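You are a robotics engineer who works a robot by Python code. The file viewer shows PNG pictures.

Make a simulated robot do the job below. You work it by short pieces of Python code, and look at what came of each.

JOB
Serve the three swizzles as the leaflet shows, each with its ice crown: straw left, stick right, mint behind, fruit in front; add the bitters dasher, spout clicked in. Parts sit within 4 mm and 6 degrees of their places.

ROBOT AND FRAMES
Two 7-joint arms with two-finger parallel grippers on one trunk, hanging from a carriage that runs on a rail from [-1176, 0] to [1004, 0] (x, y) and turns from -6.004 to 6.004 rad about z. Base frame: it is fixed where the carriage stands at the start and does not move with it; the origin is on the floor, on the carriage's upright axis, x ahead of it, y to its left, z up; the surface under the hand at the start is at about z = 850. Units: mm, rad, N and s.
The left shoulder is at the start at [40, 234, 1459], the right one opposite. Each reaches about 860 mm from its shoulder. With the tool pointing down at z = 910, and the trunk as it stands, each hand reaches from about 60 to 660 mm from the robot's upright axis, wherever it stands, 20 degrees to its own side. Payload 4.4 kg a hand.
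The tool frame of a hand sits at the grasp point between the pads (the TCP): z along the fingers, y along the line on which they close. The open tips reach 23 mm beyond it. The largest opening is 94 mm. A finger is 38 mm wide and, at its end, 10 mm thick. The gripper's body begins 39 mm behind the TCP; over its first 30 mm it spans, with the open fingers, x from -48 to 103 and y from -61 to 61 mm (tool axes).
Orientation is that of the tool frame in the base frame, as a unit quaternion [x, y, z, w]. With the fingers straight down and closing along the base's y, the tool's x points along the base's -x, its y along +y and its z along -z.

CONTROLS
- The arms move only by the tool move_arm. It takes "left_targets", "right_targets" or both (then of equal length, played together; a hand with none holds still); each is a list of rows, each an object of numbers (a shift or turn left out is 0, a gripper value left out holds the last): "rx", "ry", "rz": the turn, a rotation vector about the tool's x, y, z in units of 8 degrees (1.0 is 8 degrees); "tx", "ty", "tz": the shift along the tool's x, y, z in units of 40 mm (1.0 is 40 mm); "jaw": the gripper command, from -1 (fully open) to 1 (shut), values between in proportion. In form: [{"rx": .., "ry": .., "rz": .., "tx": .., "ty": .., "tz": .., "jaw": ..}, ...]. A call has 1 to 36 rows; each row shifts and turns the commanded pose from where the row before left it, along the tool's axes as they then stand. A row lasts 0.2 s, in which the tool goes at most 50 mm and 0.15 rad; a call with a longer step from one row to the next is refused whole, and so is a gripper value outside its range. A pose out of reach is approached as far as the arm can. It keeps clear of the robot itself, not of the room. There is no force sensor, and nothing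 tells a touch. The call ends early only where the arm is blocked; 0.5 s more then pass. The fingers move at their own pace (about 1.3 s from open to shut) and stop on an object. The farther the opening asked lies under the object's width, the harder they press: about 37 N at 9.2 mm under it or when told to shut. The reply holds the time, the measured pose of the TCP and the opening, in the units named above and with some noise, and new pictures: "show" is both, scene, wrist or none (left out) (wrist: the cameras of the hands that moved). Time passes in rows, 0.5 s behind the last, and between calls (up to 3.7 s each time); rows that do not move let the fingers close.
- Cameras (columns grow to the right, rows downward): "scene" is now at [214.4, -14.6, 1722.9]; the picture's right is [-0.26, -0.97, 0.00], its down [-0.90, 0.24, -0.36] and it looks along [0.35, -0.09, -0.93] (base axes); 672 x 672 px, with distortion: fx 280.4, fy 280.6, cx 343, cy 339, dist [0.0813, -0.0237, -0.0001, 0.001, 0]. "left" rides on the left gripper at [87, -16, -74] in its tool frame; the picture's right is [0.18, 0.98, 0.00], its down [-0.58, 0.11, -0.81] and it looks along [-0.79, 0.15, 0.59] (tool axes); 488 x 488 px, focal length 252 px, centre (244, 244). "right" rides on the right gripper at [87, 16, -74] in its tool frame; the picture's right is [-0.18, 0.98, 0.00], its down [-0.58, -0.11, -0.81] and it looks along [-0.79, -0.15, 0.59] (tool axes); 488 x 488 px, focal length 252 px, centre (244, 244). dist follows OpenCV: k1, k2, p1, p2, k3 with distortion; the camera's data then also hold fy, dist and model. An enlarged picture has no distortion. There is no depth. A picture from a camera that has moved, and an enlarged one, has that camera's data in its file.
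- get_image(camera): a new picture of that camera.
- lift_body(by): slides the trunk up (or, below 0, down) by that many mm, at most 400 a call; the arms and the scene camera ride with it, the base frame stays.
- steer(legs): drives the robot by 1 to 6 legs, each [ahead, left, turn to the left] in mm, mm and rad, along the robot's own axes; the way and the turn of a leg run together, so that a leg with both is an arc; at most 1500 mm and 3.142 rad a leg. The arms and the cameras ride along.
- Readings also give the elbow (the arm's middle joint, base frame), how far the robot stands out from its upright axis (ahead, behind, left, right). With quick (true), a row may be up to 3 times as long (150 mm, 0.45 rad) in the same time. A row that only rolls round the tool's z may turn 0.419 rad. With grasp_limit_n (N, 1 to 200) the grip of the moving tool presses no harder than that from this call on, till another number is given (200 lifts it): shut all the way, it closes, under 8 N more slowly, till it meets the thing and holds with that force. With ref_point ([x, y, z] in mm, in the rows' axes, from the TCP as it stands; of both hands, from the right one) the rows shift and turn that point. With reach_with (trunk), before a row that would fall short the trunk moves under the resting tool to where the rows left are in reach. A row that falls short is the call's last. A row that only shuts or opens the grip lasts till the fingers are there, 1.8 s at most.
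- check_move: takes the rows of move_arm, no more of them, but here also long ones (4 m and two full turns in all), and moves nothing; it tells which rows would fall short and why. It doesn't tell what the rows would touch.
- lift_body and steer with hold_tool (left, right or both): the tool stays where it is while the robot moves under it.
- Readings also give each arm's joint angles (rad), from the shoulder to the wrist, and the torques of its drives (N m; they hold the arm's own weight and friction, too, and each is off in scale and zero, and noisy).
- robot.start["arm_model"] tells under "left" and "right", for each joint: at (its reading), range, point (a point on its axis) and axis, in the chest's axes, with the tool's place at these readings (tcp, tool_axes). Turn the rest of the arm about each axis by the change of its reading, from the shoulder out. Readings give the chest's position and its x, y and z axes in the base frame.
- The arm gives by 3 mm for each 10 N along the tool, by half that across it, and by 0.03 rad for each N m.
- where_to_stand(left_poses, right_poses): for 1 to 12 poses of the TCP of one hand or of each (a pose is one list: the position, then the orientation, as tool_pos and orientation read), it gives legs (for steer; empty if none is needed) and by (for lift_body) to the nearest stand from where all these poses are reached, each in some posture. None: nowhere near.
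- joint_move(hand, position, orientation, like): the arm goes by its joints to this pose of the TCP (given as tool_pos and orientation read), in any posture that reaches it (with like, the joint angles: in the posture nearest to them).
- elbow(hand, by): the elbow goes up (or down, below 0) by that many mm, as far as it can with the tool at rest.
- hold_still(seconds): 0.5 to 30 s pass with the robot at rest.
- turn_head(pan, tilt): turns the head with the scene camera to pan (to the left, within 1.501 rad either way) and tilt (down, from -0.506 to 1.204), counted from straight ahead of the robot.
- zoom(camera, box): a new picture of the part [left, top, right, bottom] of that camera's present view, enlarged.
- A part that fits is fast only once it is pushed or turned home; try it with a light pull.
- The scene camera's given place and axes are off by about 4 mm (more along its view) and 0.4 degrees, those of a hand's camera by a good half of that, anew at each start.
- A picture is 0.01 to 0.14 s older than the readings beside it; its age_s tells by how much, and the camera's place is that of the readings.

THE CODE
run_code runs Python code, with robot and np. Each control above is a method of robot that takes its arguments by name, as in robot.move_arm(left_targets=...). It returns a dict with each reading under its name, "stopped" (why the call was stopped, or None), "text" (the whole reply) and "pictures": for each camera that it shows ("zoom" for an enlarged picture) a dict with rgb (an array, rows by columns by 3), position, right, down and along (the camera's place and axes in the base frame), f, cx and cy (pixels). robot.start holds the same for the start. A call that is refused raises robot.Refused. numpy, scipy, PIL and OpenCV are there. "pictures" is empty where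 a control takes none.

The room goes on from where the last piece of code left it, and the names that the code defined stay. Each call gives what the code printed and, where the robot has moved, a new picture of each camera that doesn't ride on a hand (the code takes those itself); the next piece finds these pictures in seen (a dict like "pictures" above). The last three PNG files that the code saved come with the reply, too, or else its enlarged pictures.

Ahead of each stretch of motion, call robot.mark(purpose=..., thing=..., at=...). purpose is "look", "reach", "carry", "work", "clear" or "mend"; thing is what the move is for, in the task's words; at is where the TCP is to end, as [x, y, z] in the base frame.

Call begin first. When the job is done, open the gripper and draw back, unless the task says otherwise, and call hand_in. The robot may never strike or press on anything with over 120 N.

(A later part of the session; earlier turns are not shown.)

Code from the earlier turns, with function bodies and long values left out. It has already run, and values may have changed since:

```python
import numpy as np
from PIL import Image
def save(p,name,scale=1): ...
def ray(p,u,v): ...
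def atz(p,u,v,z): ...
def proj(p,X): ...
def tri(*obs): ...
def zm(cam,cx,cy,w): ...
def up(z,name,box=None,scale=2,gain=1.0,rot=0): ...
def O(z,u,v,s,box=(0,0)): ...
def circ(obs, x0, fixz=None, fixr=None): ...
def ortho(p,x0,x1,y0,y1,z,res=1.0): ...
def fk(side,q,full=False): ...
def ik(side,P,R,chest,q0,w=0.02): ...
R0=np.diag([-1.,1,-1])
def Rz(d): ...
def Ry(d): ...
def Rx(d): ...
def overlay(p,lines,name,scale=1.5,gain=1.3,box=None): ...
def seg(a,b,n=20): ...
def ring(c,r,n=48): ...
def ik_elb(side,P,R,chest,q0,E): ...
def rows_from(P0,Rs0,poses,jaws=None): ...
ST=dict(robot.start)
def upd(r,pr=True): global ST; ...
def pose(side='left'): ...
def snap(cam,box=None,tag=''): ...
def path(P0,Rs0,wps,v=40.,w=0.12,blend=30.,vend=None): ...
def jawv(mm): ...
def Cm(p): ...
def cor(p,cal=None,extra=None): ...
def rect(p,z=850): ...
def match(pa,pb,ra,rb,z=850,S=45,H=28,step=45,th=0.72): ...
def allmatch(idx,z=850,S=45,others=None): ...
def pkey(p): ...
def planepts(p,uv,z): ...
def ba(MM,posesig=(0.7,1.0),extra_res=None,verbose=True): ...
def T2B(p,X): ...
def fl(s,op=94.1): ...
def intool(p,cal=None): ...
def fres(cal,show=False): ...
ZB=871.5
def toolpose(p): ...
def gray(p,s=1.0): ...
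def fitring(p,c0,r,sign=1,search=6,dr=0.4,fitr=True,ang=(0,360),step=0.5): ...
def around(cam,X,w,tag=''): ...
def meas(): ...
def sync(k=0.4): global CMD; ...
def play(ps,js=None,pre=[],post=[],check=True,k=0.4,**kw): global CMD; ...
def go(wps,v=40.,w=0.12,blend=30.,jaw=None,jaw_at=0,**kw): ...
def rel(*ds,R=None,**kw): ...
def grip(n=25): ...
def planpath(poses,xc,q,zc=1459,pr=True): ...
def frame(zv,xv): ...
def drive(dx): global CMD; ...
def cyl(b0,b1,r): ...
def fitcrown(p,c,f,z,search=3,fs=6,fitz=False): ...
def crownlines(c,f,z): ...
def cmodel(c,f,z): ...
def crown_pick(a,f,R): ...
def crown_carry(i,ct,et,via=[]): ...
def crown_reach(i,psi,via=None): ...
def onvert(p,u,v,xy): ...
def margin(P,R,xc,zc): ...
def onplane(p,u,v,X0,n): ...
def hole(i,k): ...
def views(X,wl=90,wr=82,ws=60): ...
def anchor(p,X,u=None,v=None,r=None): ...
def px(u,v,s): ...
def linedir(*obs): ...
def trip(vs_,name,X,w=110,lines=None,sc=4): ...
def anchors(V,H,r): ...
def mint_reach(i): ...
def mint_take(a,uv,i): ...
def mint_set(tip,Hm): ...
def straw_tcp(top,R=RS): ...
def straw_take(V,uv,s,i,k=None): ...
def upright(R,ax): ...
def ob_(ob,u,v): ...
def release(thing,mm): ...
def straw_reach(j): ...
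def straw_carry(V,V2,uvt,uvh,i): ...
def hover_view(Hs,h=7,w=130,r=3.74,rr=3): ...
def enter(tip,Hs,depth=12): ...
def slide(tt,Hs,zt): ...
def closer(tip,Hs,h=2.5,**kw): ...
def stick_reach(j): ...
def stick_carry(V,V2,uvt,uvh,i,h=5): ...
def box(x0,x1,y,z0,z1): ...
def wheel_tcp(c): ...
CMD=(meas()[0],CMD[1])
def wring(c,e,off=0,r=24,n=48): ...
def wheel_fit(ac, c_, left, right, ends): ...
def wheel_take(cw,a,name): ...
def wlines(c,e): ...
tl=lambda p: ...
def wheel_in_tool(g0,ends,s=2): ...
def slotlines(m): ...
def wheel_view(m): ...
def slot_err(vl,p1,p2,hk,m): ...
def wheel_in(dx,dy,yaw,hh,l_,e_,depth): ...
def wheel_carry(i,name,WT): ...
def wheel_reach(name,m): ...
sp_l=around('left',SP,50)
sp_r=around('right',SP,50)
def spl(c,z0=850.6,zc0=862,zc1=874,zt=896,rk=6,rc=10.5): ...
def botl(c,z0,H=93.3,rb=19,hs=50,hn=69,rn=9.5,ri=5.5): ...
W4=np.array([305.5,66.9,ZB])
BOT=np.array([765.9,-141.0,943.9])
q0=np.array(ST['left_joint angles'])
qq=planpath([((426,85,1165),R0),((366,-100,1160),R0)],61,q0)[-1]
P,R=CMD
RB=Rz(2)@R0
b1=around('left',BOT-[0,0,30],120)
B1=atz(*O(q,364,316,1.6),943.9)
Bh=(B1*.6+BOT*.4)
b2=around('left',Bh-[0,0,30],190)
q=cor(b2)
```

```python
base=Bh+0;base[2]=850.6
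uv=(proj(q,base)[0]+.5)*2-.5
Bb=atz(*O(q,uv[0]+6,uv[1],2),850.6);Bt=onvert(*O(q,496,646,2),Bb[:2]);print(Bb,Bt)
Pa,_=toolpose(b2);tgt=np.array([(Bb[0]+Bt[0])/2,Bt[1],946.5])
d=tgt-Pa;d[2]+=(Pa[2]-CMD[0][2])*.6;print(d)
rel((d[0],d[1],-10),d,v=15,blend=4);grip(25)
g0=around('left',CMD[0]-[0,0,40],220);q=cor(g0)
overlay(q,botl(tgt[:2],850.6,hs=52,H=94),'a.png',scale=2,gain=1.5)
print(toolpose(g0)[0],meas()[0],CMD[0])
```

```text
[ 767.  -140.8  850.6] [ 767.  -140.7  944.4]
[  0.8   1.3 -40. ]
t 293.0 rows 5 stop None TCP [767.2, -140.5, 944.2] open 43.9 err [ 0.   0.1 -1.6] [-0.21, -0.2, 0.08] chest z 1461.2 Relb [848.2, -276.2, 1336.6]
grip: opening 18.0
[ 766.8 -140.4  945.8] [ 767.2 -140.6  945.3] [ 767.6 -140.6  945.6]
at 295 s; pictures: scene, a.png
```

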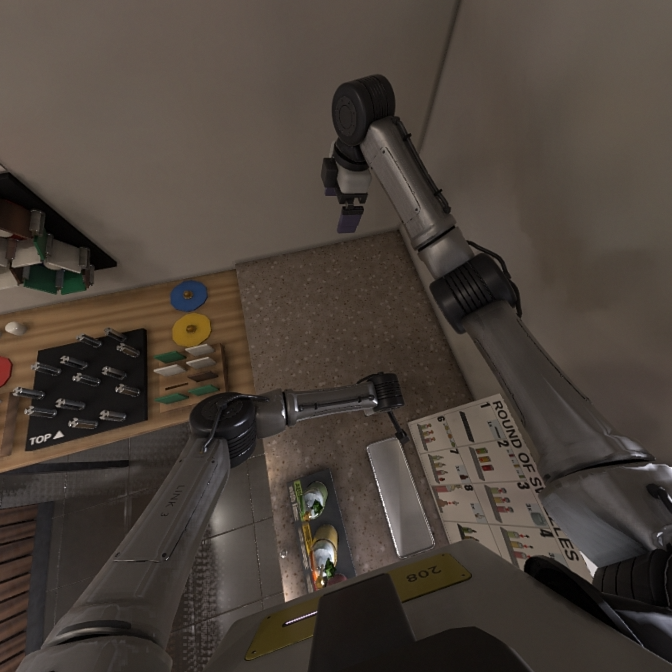

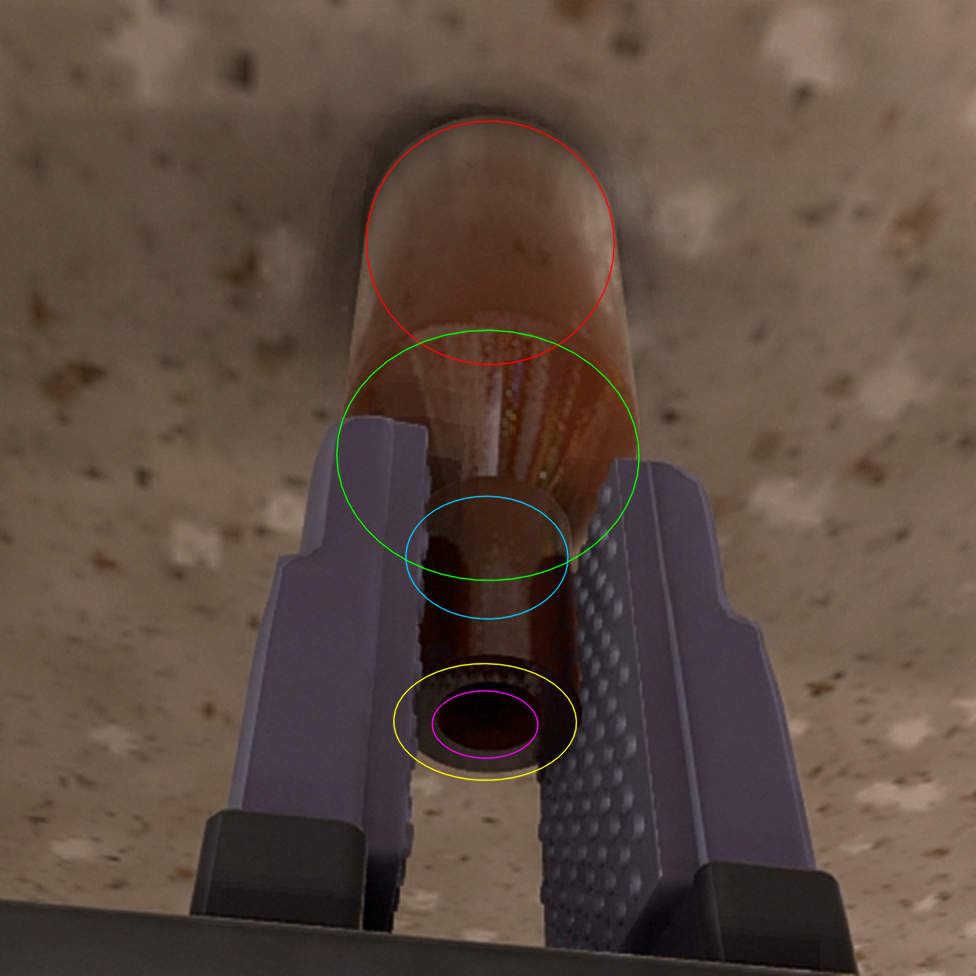

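```python
robot.mark(purpose='carry',thing='bitters bottle',at=[305.5,66.9,955])
P,R=CMD
go([(P+[0,0,50],RB),((715,-60,1115),RB)],v=40,blend=30)
print(ST['left_elbow'])
assert ST['left_elbow'][2]>1215
drive(-390)
g1=around('left',CMD[0]-[0,0,40],220)
it=intool(g1)
overlay(it,[ring([0,0,95],19),ring([0,0,95-52],19),ring([0,0,1.5],9.5),ring([0,0,1.5],5.5)],'a.png',scale=2,gain=1.3)
```

```text
t 297.3 rows 8 stop None TCP [715.1, -59.0, 1114.3] open 18.0 err [ 0.5  0.1 -0.7] [0.22, -0.06, 0.19] chest z 1460.8 Relb [848.2, -276.2, 1336.6]
[811.0, 252.0, 1253.5]
t 300.0 stopped None | L [332.3, -61.1, 1114.0] [-0.017, 1.0, 0.002, 0.0] open 18.0 | chest [75.2, 0.6, 1460.8] | Relb [466.0, -275.0, 1334.4] Lelb [429.6, 249.3, 1253.7]
xc [75.2, 0.6, 1460.8] [741.0, 94.0, 320.0, 354.0]
at 300 s; pictures: scene, a.png
```

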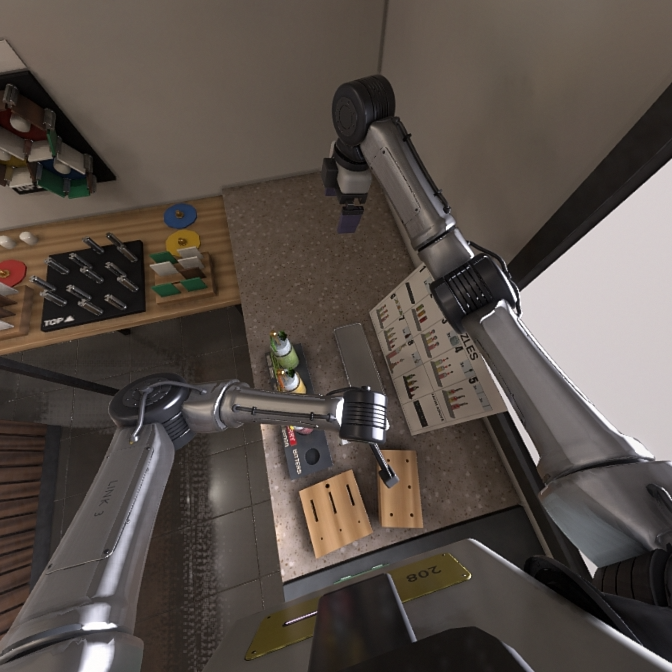

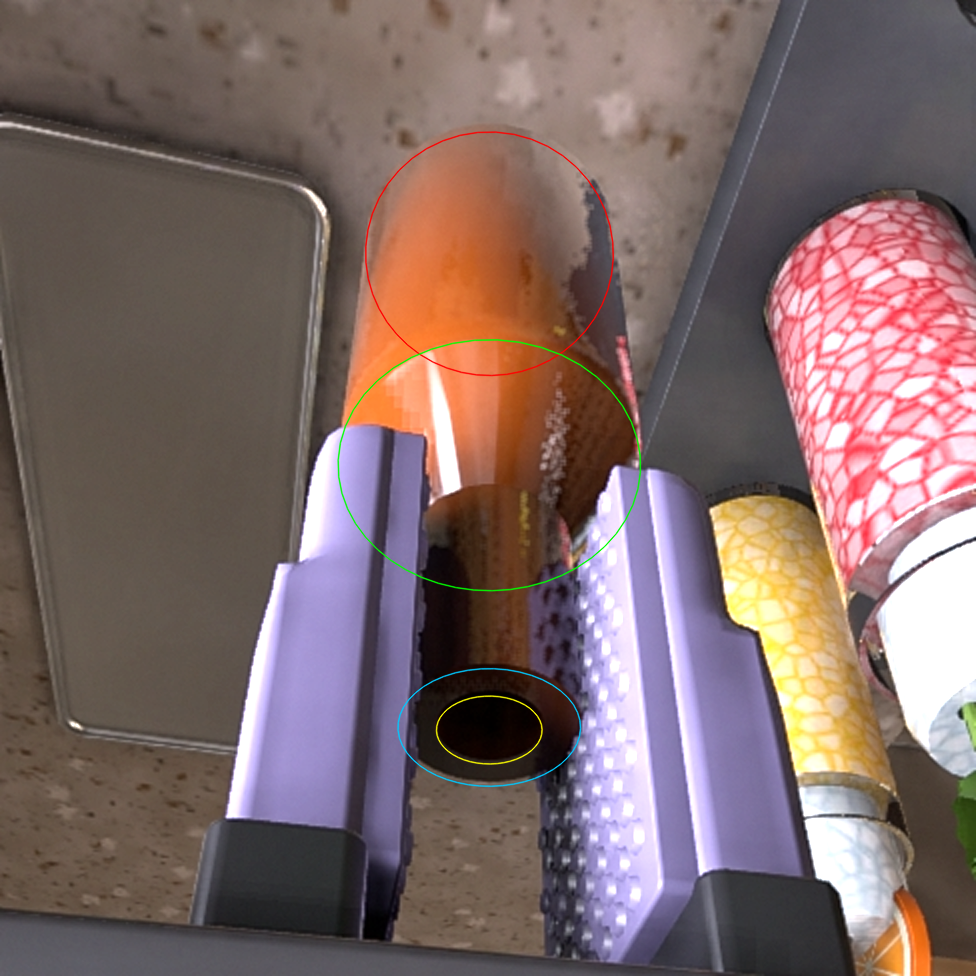

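```python
BTl=np.array([0.8,0,95.])
Pw=W4-RB@BTl
go([((300,10,1105),RB),(Pw+[-4,0,110],RB),(Pw+[-1,0,40],RB),(Pw+[0,0,9],RB)],v=35,blend=25)
print(ST['left_elbow'])
h1=around('left',W4,130);q=cor(h1);Pa,Ra=toolpose(h1)
overlay(q,[ring(W4,21.4),ring(Pa+Ra@BTl,19)],'a.png',scale=2,gain=1.3)
hs=around('scene',W4+[0,0,60],90);up(hs,'b.png',scale=1.3,gain=1.2)
```

```text
t 302.6 rows 9 stop None TCP [308.3, 67.5, 976.2] open 18.0 err [1.8 0.4 0.9] [0.21, -0.03, -0.03] chest z 1460.9 Relb [466.0, -275.0, 1334.4]
[365.0, 377.9, 1220.1]
at 303 s; pictures: scene, a.png, b.png
```

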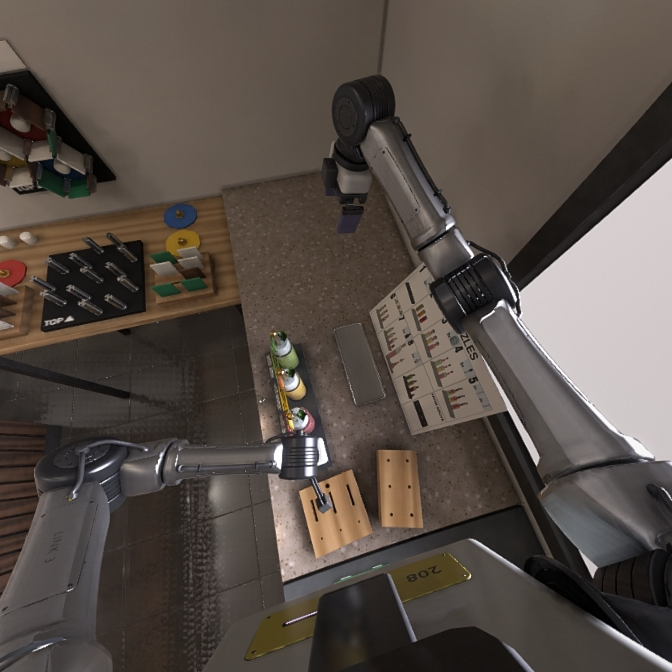

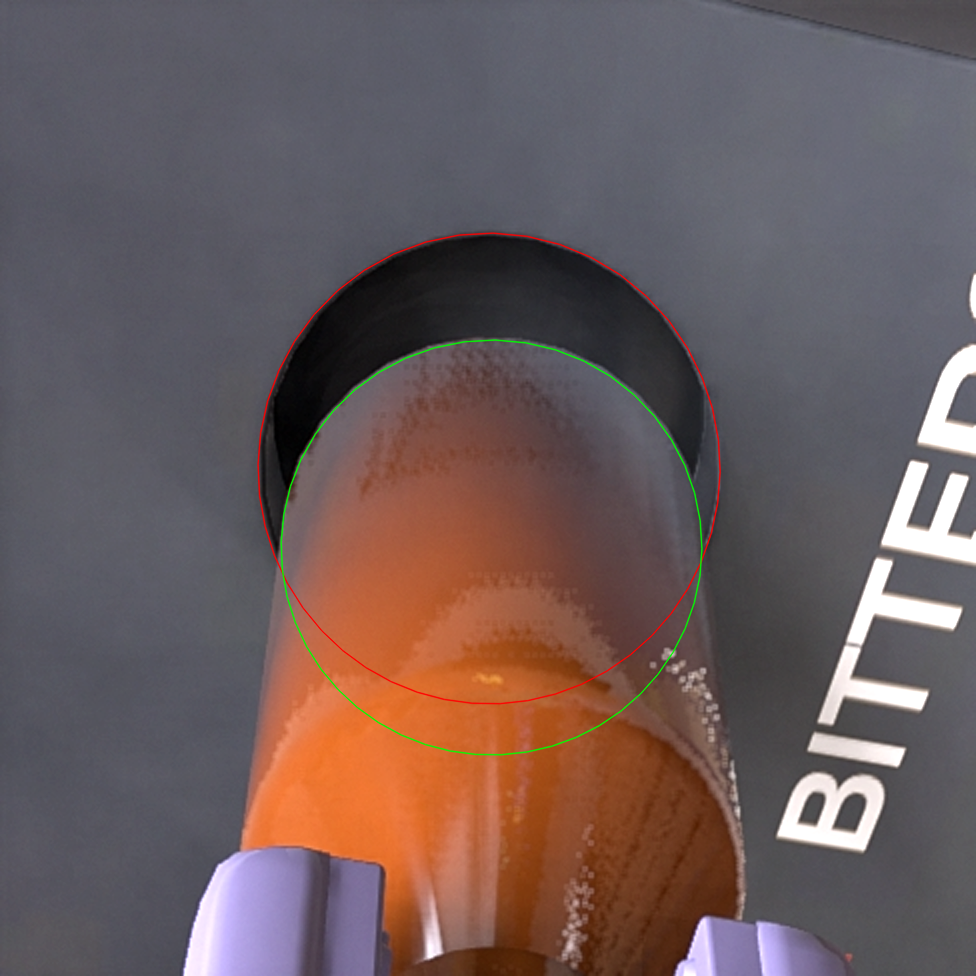

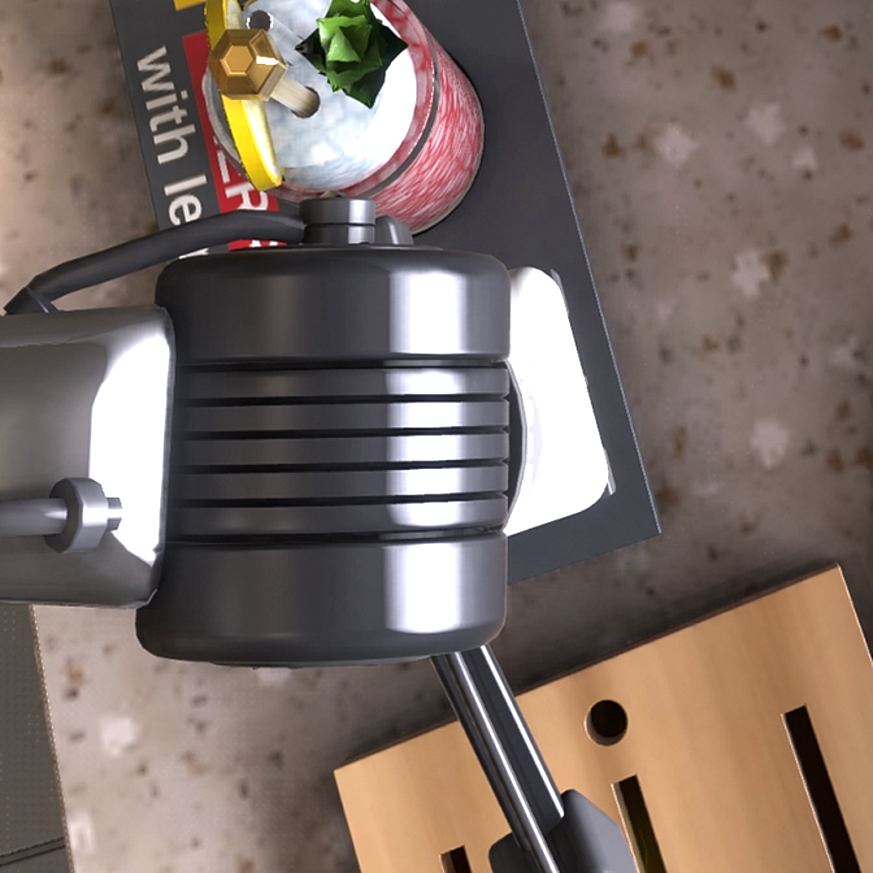

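```python
d=W4-(Pa+Ra@BTl);print(d)
P,R=CMD
dz=955.0-(P[2]*.6+Pa[2]*.4)
play([(P+[d[0]*.8,d[1]*.8,-3],R),(P+[d[0],d[1],-7],R),(P+[d[0],d[1],-11],R),(P+[d[0],d[1],-15],R),(P+[d[0],d[1],dz+2],R),(P+[d[0],d[1],dz],R)],k=0.15)
h2=around('left',W4+[0,0,20],150);q=cor(h2);Pa,Ra=toolpose(h2)
overlay(q,[ring(W4,21.4),ring(Pa+Ra@BTl,19),ring(Pa+Ra@[0.8,0,43],19)],'a.png',scale=2,gain=1.3);print(Pa,CMD[0],ST['left_joint torques'])
```

```text
[ -1.7  -0.6 -10. ]
t 304.1 rows 6 stop None TCP [305.7, 67.5, 955.8] open 18.0 err [0.8 0.3 1.2] [0.15, -0.04, -0.09] chest z 1460.9 Relb [466.0, -275.0, 1334.4]
[306.6  66.2 956. ] [305.5  66.6 954.9] [10.37, -0.09, 4.95, 6.75, 0.02, -0.01, 0.04]
at 304 s; pictures: scene, a.png
```

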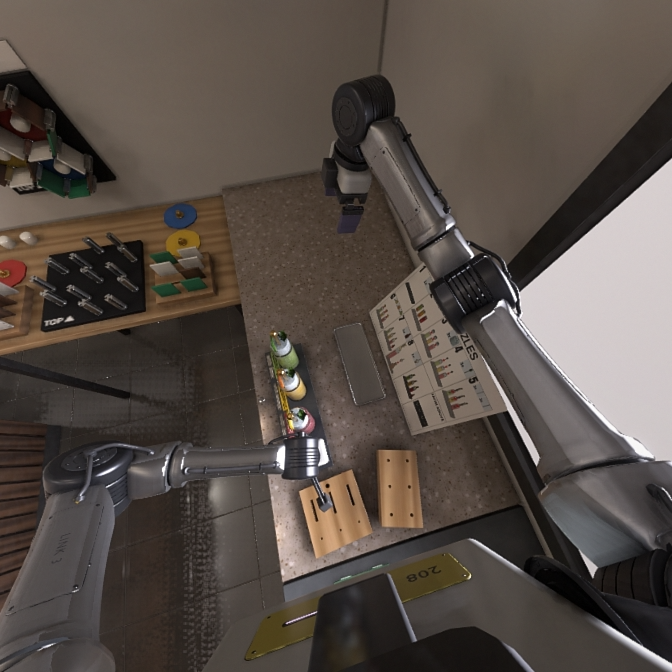

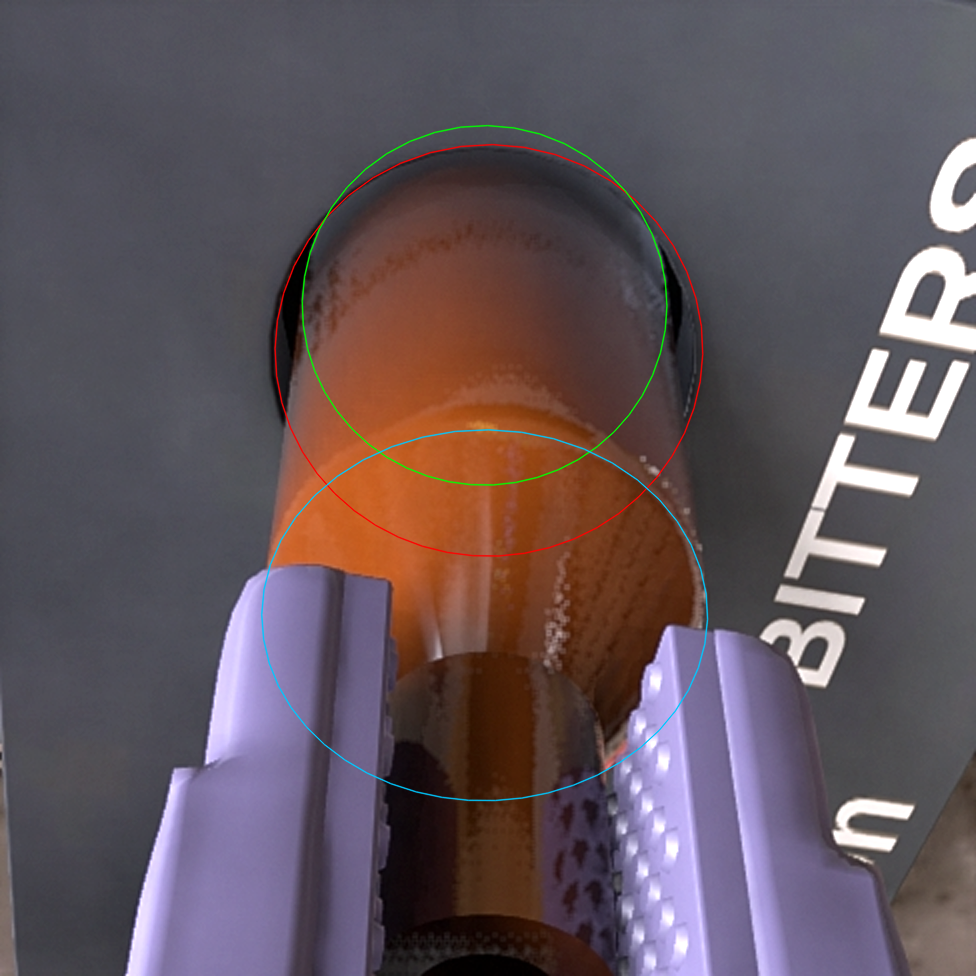

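```python
h2b=around('left',CMD[0]-[0,0,40],220)
release('bitters bottle',38)
h3=around('left',CMD[0]-[0,0,40],220)
L=[ring([0,0,95],19),ring([0,0,95-52],19),ring([0.5,0,1.5],9.5),ring([0.5,0,1.5],5.5)]
Image.fromarray(np.hstack([overlay(intool(p),L,None,scale=1.8,gain=1.4) for p in (h2b,h3)])).save('a.png')
print(toolpose(h2b)[0],toolpose(h3)[0],ST['left_joint torques'])
```

```text
[306.6  66.2 956. ] [306.5  66.2 955.9] [10.83, -0.58, 5.16, 6.07, 0.04, 0.03, -0.02]
at 305 s; pictures: scene, a.png
```

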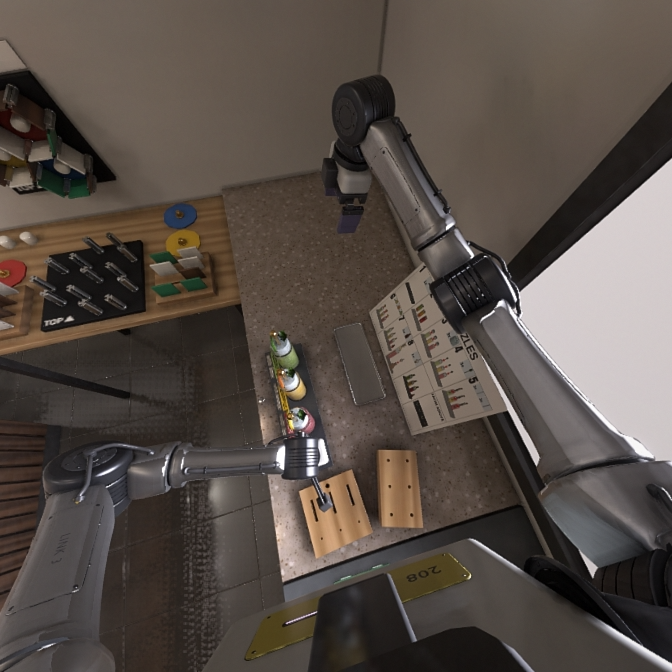

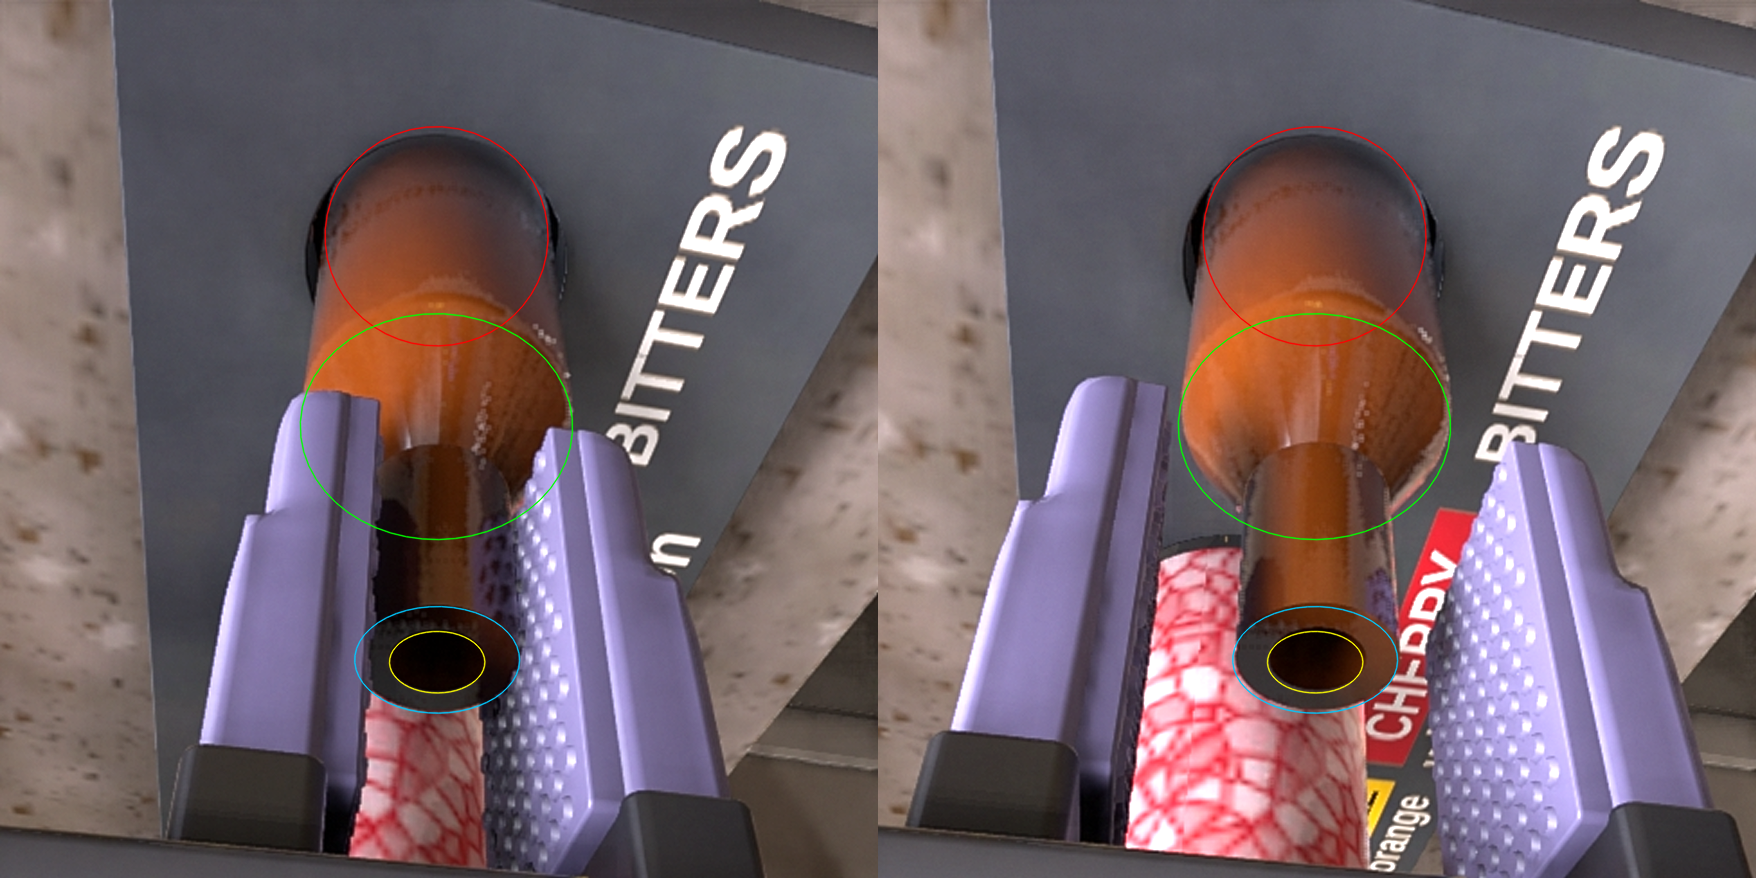

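```python
s=640/488
print(atz(*O(cor(sp_r),200,147,s),ZB),atz(*O(cor(sp_r),460,95,s),ZB))
print(atz(*O(cor(sp_l),330,470,s),850.6),atz(*O(cor(sp_l),540,40,s),850.6))
# mouth in tool frame from h3 (right half of the picture, scale 1.8)
it=intool(h3);o,d=ray(*O(it,1315-878,658,1.8));t=(1.7-o[2])/d[2];print('mouth in tool',o+t*d)
Pa,Ra=toolpose(h3);MOUTH=Pa+Ra@(o+t*d);print(MOUTH, CMD[0])
sp2=around('scene',np.array([497.6,179.5,873]),30);overlay(cor(sp2),spl([497.6,179.5],zc0=863,zc1=873.5,zt=895,rk=5,rc=9.5),'a.png',scale=1.3,gain=1.2)
q0=np.array(ST['left_joint angles'])
planpath([((303,67,1000),RB),((303,190,1000),RB),((497,190,990),RB),((497.6,179.5,933),RB),((497.6,179.5,887),RB)],75,q0)
```

```text
[526.4 142.5 871.5] [488.1 141.9 871.5]
[527.5 197.3 850.6] [478.  197.  850.6]
mouth in tool [ 1.1 -0.1  1.7]
[305.4  66.1 954.2] [305.5  66.6 954.9]
[ 303   67 1000] err 0.0 0.0 q [0.86, 0.48, -1.89, 2.15, 0.68, -1.45, 1.88] elb [ 370.  381. 1225.]
[ 303  190 1000] err 0.0 0.0 q [0.9, 0.84, -1.97, 2.27, 0.6, -1.28, 1.72] elb [ 320.  494. 1281.]
[497 190 990] err 0.0 0.0 q [1.06, 0.71, -1.8, 1.77, 1.03, -1.14, 1.27] elb [ 377.  454. 1304.]
[498. 180. 933.] err 0.0 0.0 q [0.98, 0.62, -1.82, 1.61, 0.99, -1.05, 1.25] elb [ 378.  427. 1272.]
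[498. 180. 887.] err 0.0 0.0 q [0.91, 0.56, -1.83, 1.46, 0.98, -0.97, 1.21] elb [ 374.  407. 1249.]
at 305 s; pictures: a.png
```

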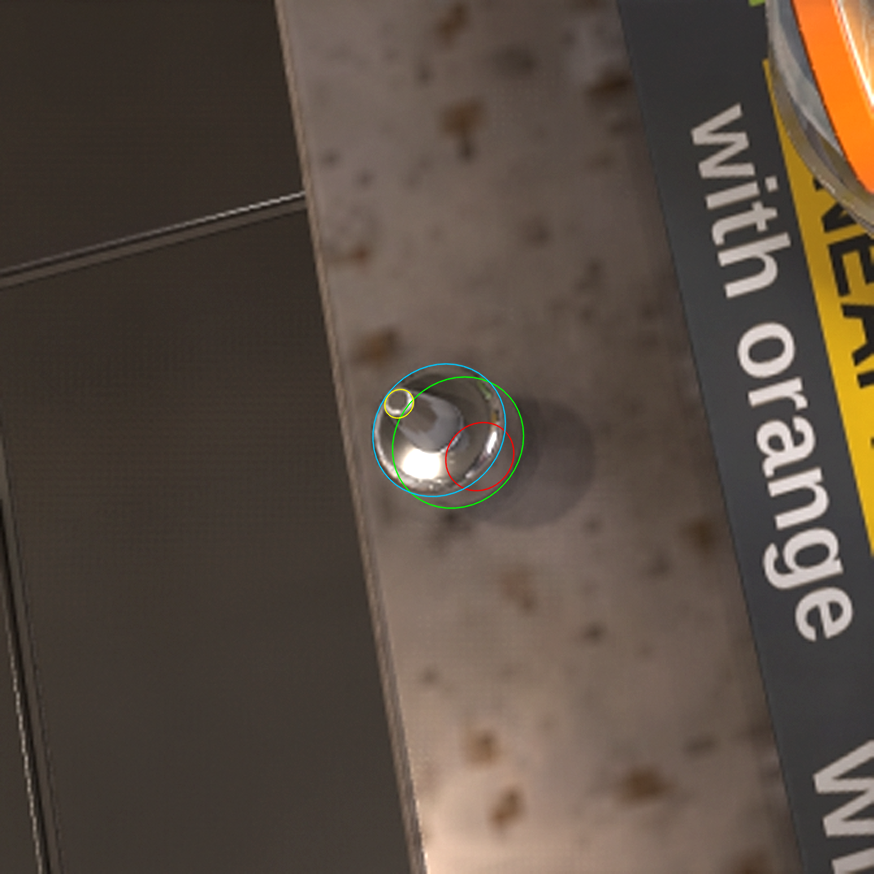

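```python
SPc=np.array([497.6,179.5])
P,R=CMD
robot.mark(purpose='reach',thing='spout',at=[497.6,179.5,887])
go([(P+[-1,0,50],RB),((304,188,1005),RB),((497,186,990),RB),((*SPc,933),RB)],v=42,blend=30,jaw=31,jaw_at=4)
s1=around('left',np.array([*SPc,875]),120);q=cor(s1)
overlay(q,spl(SPc,zc0=863,zc1=873.5,zt=895,rk=5,rc=9.5),'a.png',scale=2,gain=1.3);print(toolpose(s1)[0],CMD[0],ST['left_elbow'])
```

```text
t 307.8 rows 12 stop None TCP [498.3, 178.9, 934.3] open 31.0 err [ 0.9 -0.5  1.7] [0.11, 0.03, -0.06] chest z 1461.2 Relb [466.0, -275.0, 1334.4]
[498.8 179.1 935.2] [498.  179.3 933.7] [385.2, 422.5, 1280.1]
at 308 s; pictures: scene, a.png
```

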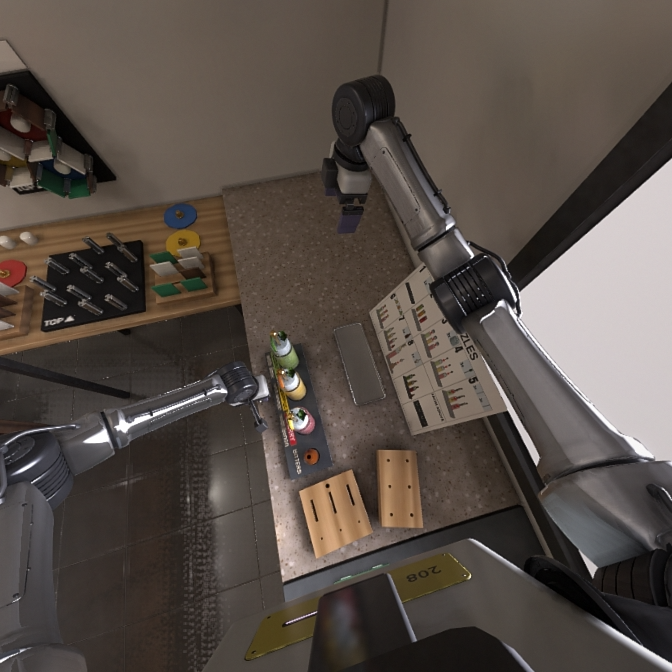

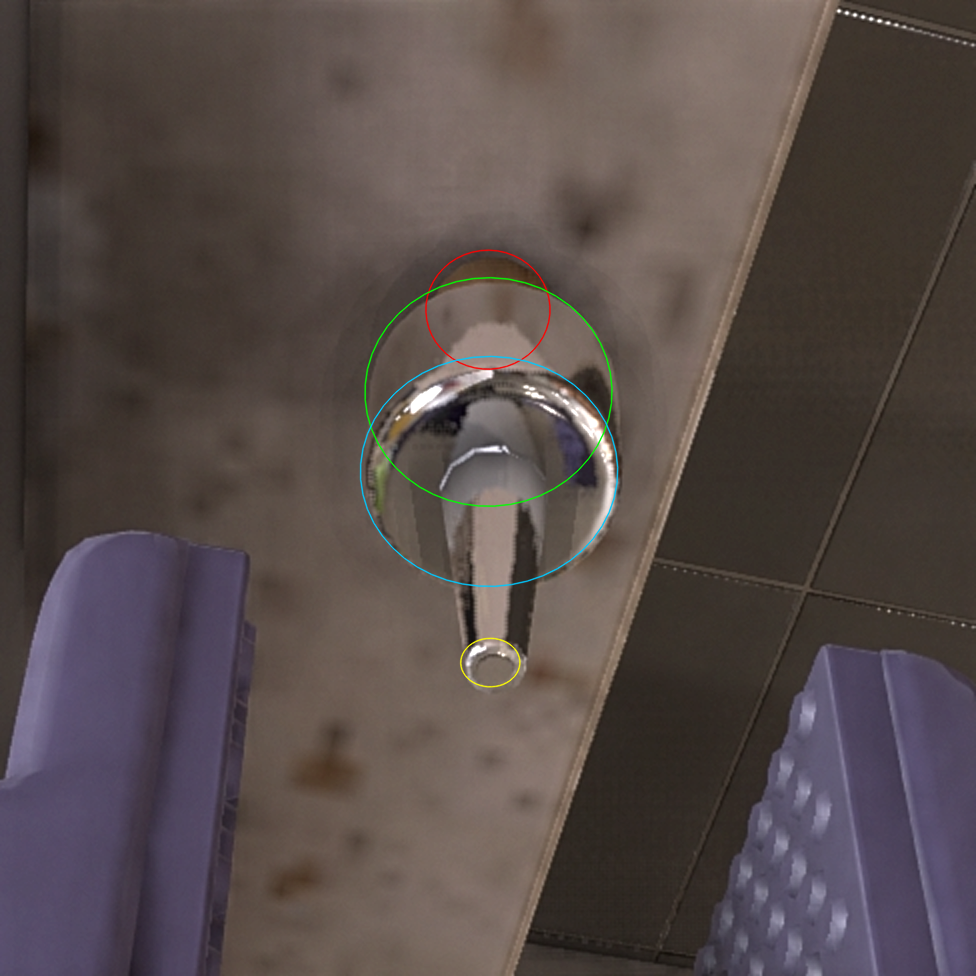

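```python
Pa,Ra=toolpose(s1)
tip=atz(*O(q,494,667,2),895);print(tip)
tgt=np.array([tip[0]+0.0,tip[1],886.8])
d=tgt-Pa;d[2]+=(Pa[2]-CMD[0][2])*.3;print(d)
rel((d[0],d[1],-12),d,v=14,blend=4,k=0.2)
s2=around('left',np.array([*SPc,875]),150);q=cor(s2)
print(toolpose(s2)[0],CMD[0])
overlay(q,spl(tip[:2],zc0=863,zc1=874,zt=895,rk=5,rc=9.5),'a.png',scale=2,gain=1.3)
it=intool(s2);o,dd=ray(*O(it,0,0,2))
```

```text
[497.9 179.9 895. ]
[ -0.9   0.8 -47.9]
t 309.3 rows 6 stop None TCP [496.1, 179.0, 885.7] open 31.0 err [-0.5 -0.9  0.1] [0.02, -0.02, 0.06] chest z 1459.8 Relb [464.7, -278.0, 1333.4]
[497.2 179.4 886.1] [497.  179.9 885.8]
at 309 s; pictures: scene, a.png
```

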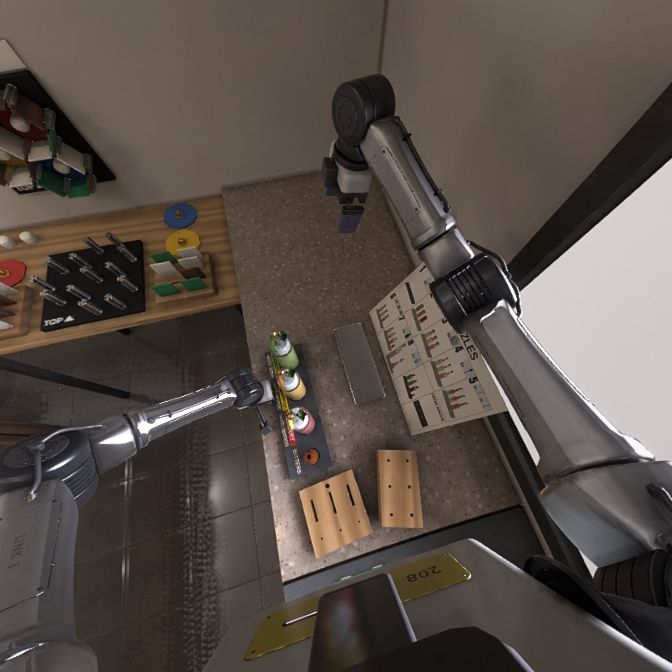

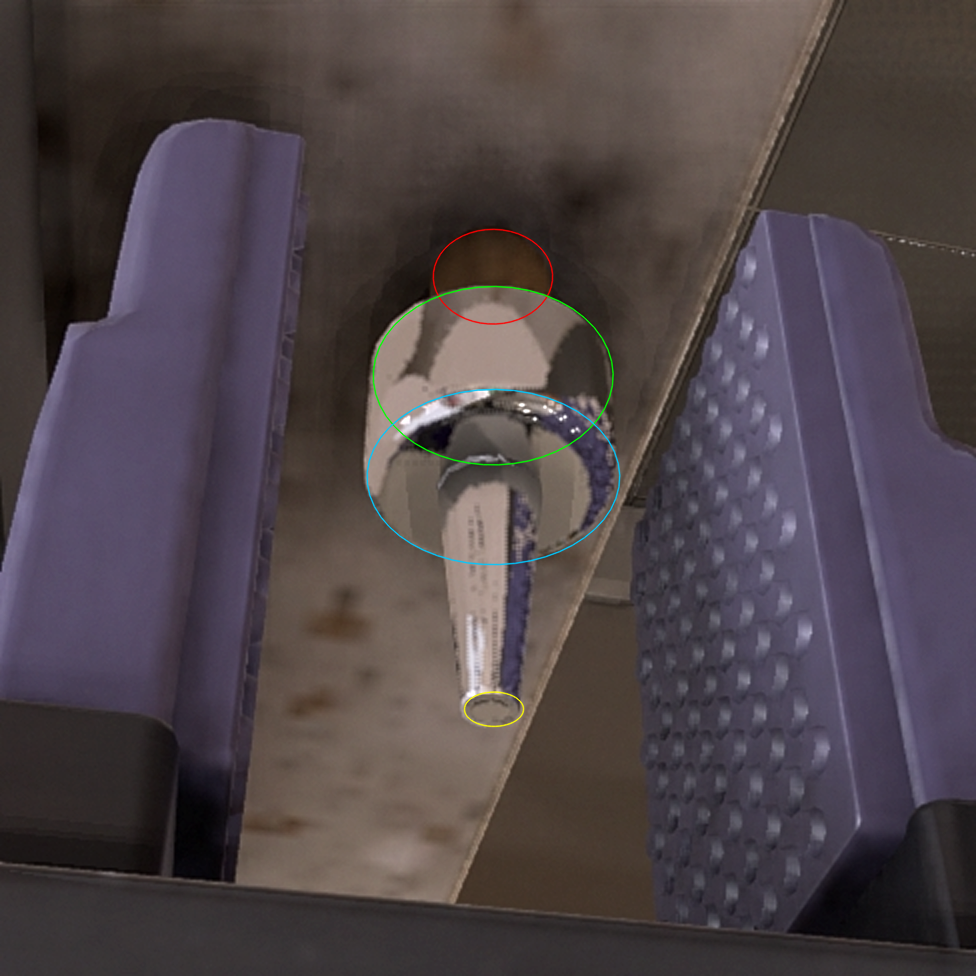

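```python
P,R=CMD
rows=rows_from(P,R,[(P+[0,0.3,1.0],R)],[None])+[{'jaw':1.0}]
r=upd(robot.move_arm(left_targets=rows,grasp_limit_n=40));CMD=(P+[0,0.3,1.0],R)
s3=around('left',np.array([*SPc,875]),150);it=intool(s3);print(toolpose(s3)[0])
def spt(x,y,zb): return [ring([x,y,zb+12.4],5),ring([x,y,zb],9.5),ring([x,y,zb-11],9.5),ring([x,y,zb-32],2)]
overlay(it,spt(-0.7,0,24),'a.png',scale=2,gain=1.3)
```

```text
t 310.4 stopped None | L [496.7, 180.2, 886.8] [-0.017, 1.0, 0.001, 0.0] open 17.1 | chest [75.0, -0.3, 1459.8] | Relb [464.7, -278.0, 1333.4] Lelb [375.8, 405.2, 1257.5]
[498.7 180.4 887.8]
at 310 s; pictures: scene, a.png
```

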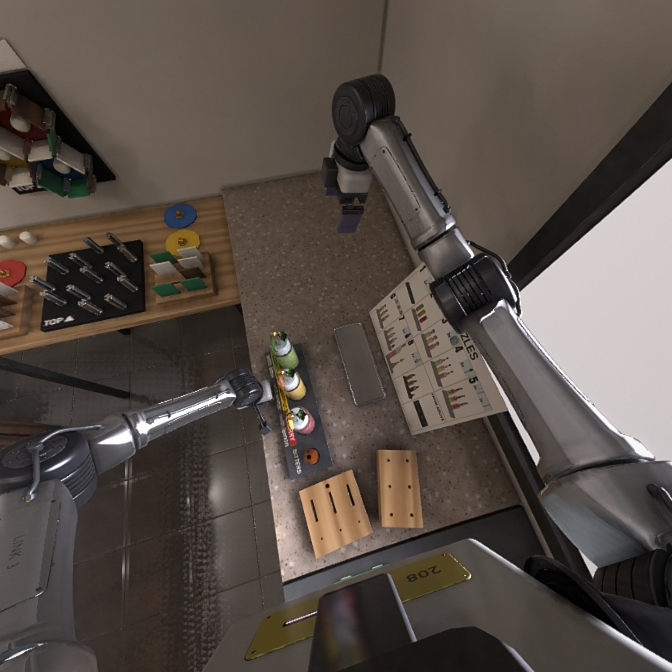

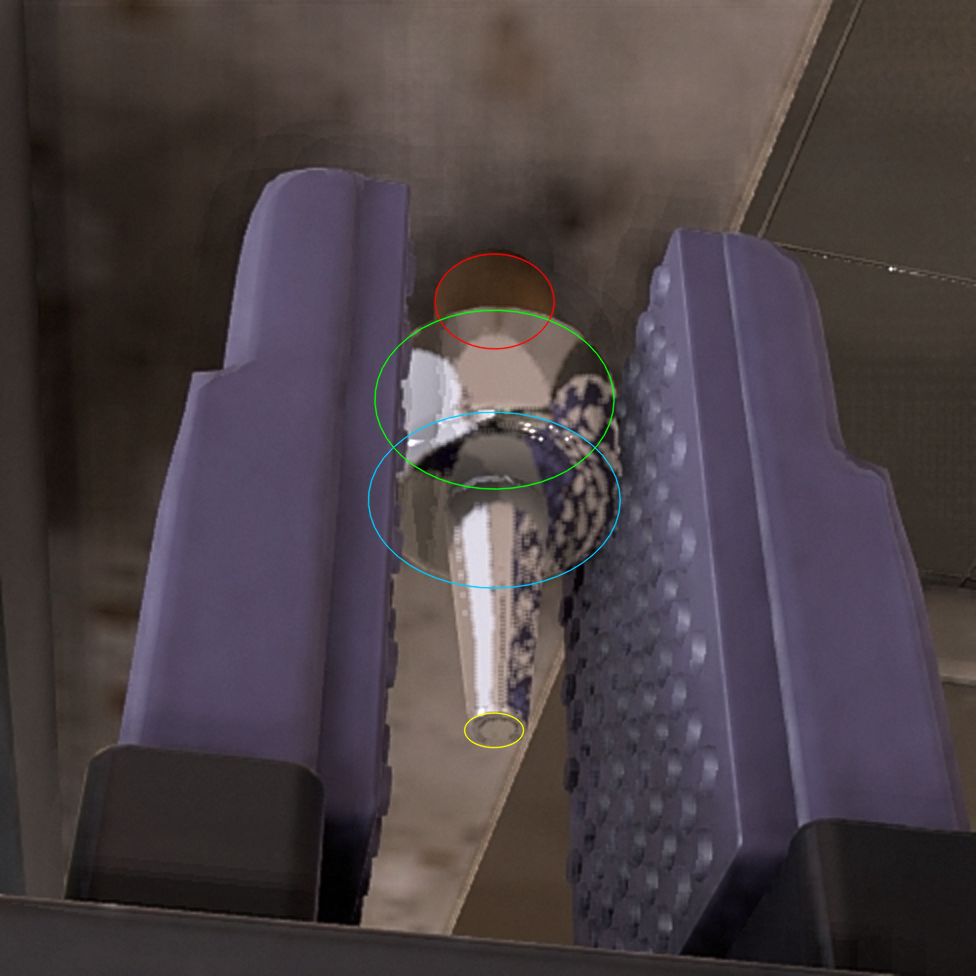

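```python
CK=np.array([-0.6,0.1,36.4])
Pm=MOUTH-RB@CK
robot.mark(purpose='carry',thing='spout',at=(Pm-[0,0,12]).tolist())
P,R=CMD
go([(P+[0,3,60],RB),((440,188,1000),RB),((302,188,1020),RB),(Pm+[-1,0,26],RB),(Pm+[0,0,4.5],RB)],v=40,blend=30)
def mview(name='a.png'):
    v=around('left',MOUTH+[0,0,8],110);q=cor(v);Pa,Ra=toolpose(v)
    L=[ring(MOUTH,9.5),ring(MOUTH,5.5)]+[Pa+l@Ra.T for l in spt(CK[0],CK[1],CK[2]-12.4)[:2]]
    Image.fromarray(np.hstack([overlay(q,L,None,scale=2,gain=1.5),overlay(q,[],None,scale=2,gain=1.8)])).save(name)
    print('cork',Pa+Ra@CK,'CMD',CMD[0],'Pa',Pa, 'axis',Ra[:,2].round(4).tolist());return v
v1=mview()
```

```text
t 313.4 rows 13 stop None TCP [303.6, 65.8, 996.0] open 17.1 err [-0.8  0.8  0.6] [0.07, -0.01, 0.02] chest z 1461.2 Relb [466.0, -274.1, 1333.1]
cork [305.1  68.  958.9] CMD [304.5  66.3 995.3] Pa [304.5  67.9 995.3] axis [0.0003, 0.0008, -1.0]
at 313 s; pictures: scene, a.png
```

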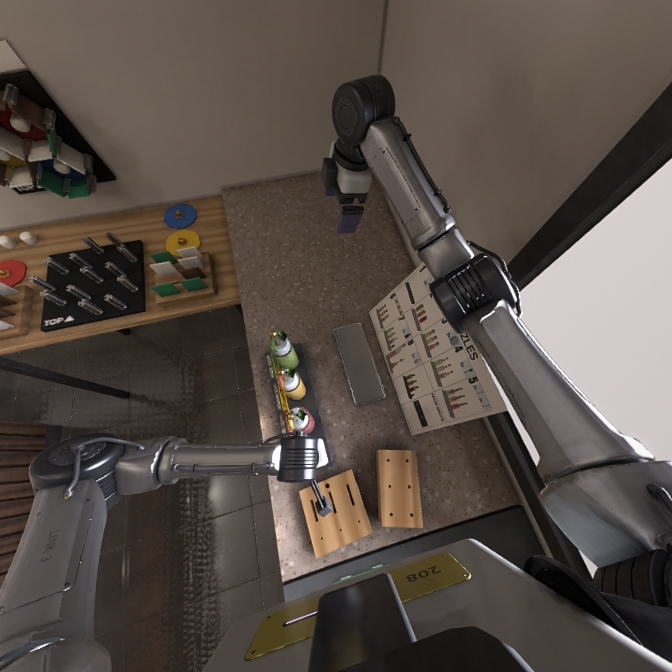

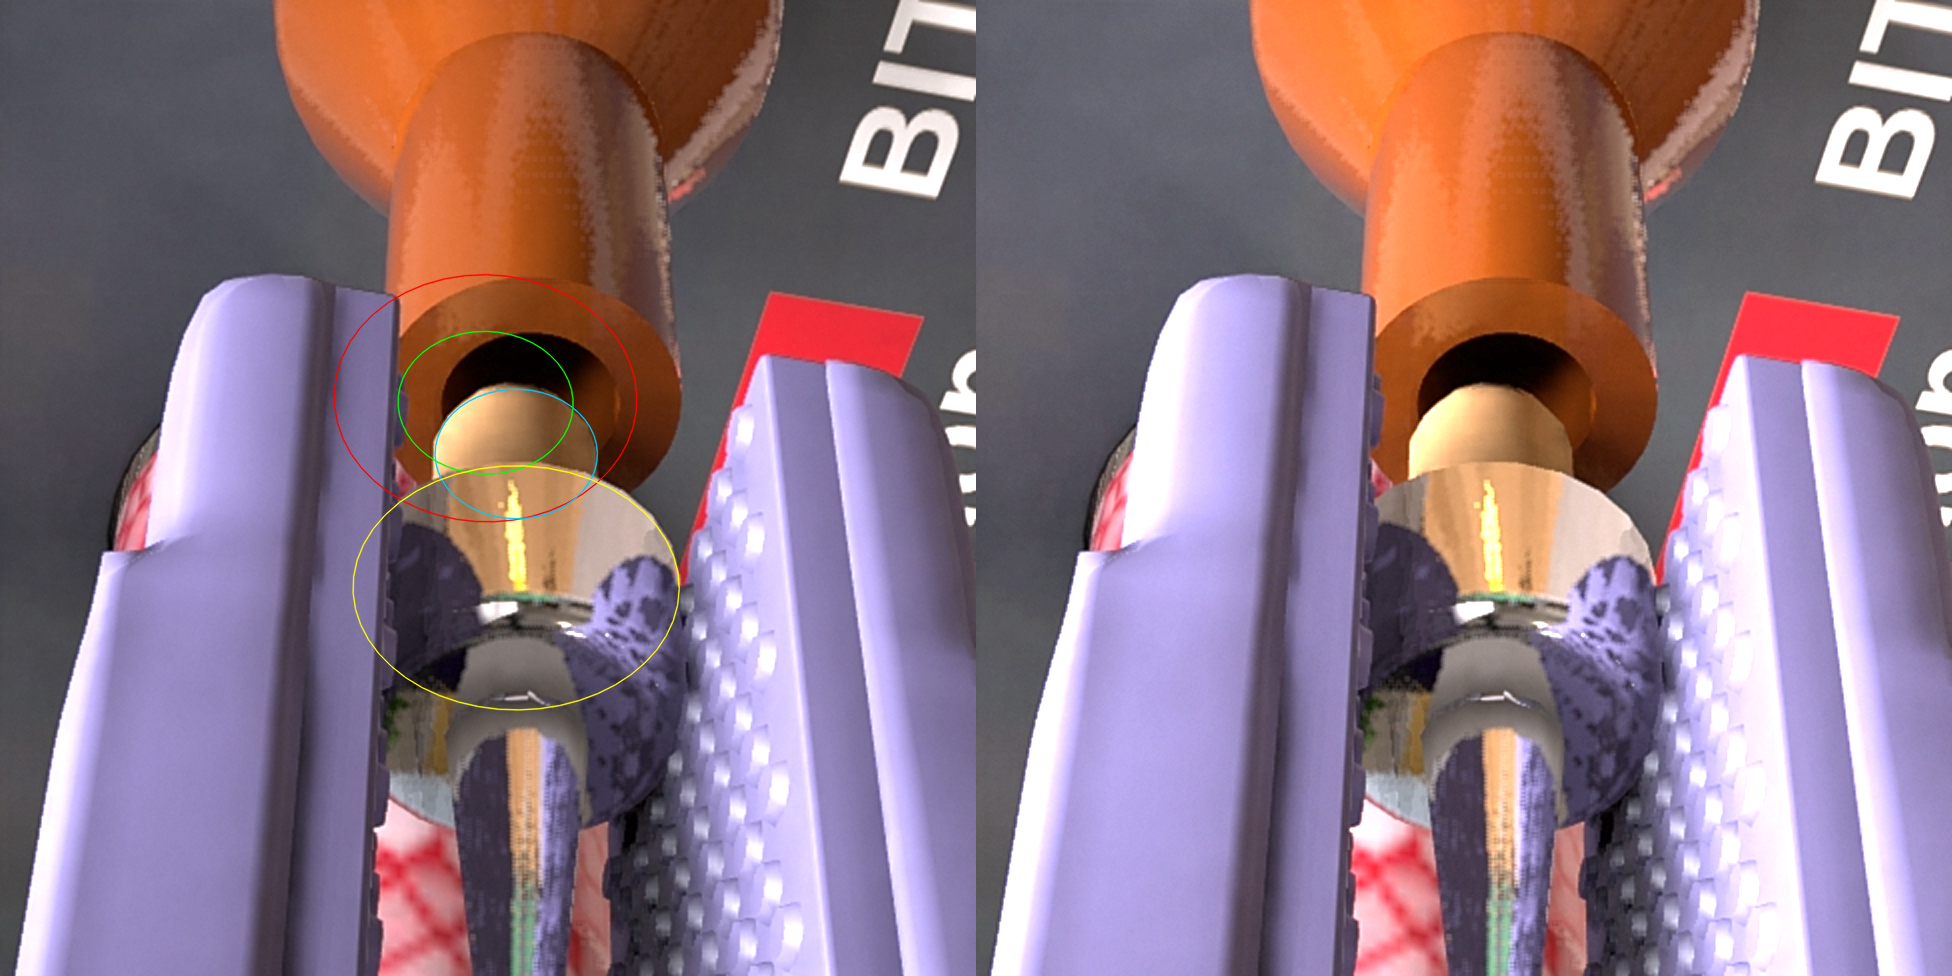

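```python
q=cor(v1);Pa,Ra=toolpose(v1);CK=np.array([-0.4,0.05,36.4])
M=atz(*O(q,530,404,2),954.2);d=M-(Pa+Ra@CK);print(M,d)
robot.mark(purpose='work',thing='spout',at=[304.5,67,977])
P,R=CMD;dx,dy=d[:2]
play([(P+[dx,dy,-1.5],R),(P+[dx,dy,-3],R),(P+[dx,dy,-5],R),(P+[dx,dy,-8],R),(P+[dx,dy,-11],R)],k=0.0)
MOUTH[:2]=M[:2]*.5+MOUTH[:2]*.5
v2=mview();print(ST['left_joint torques'])
```

```text
[304.8  68.9 954.2] [-0.1  0.9 -4.7]
t 314.8 rows 5 stop None TCP [304.0, 67.7, 984.2] open 17.1 err [ 0.1  0.1 -0.2] [0.06, -0.01, -0.02] chest z 1461.2 Relb [466.0, -274.1, 1333.1]
cork [305.4  67.2 947.6] CMD [304.4  67.2 984.3] Pa [305.  67. 984.] axis [0.0004, 0.0014, -1.0]
[10.92, -0.08, 5.04, 6.29, 0.02, 0.09, -0.04]
at 315 s; pictures: scene, a.png
```

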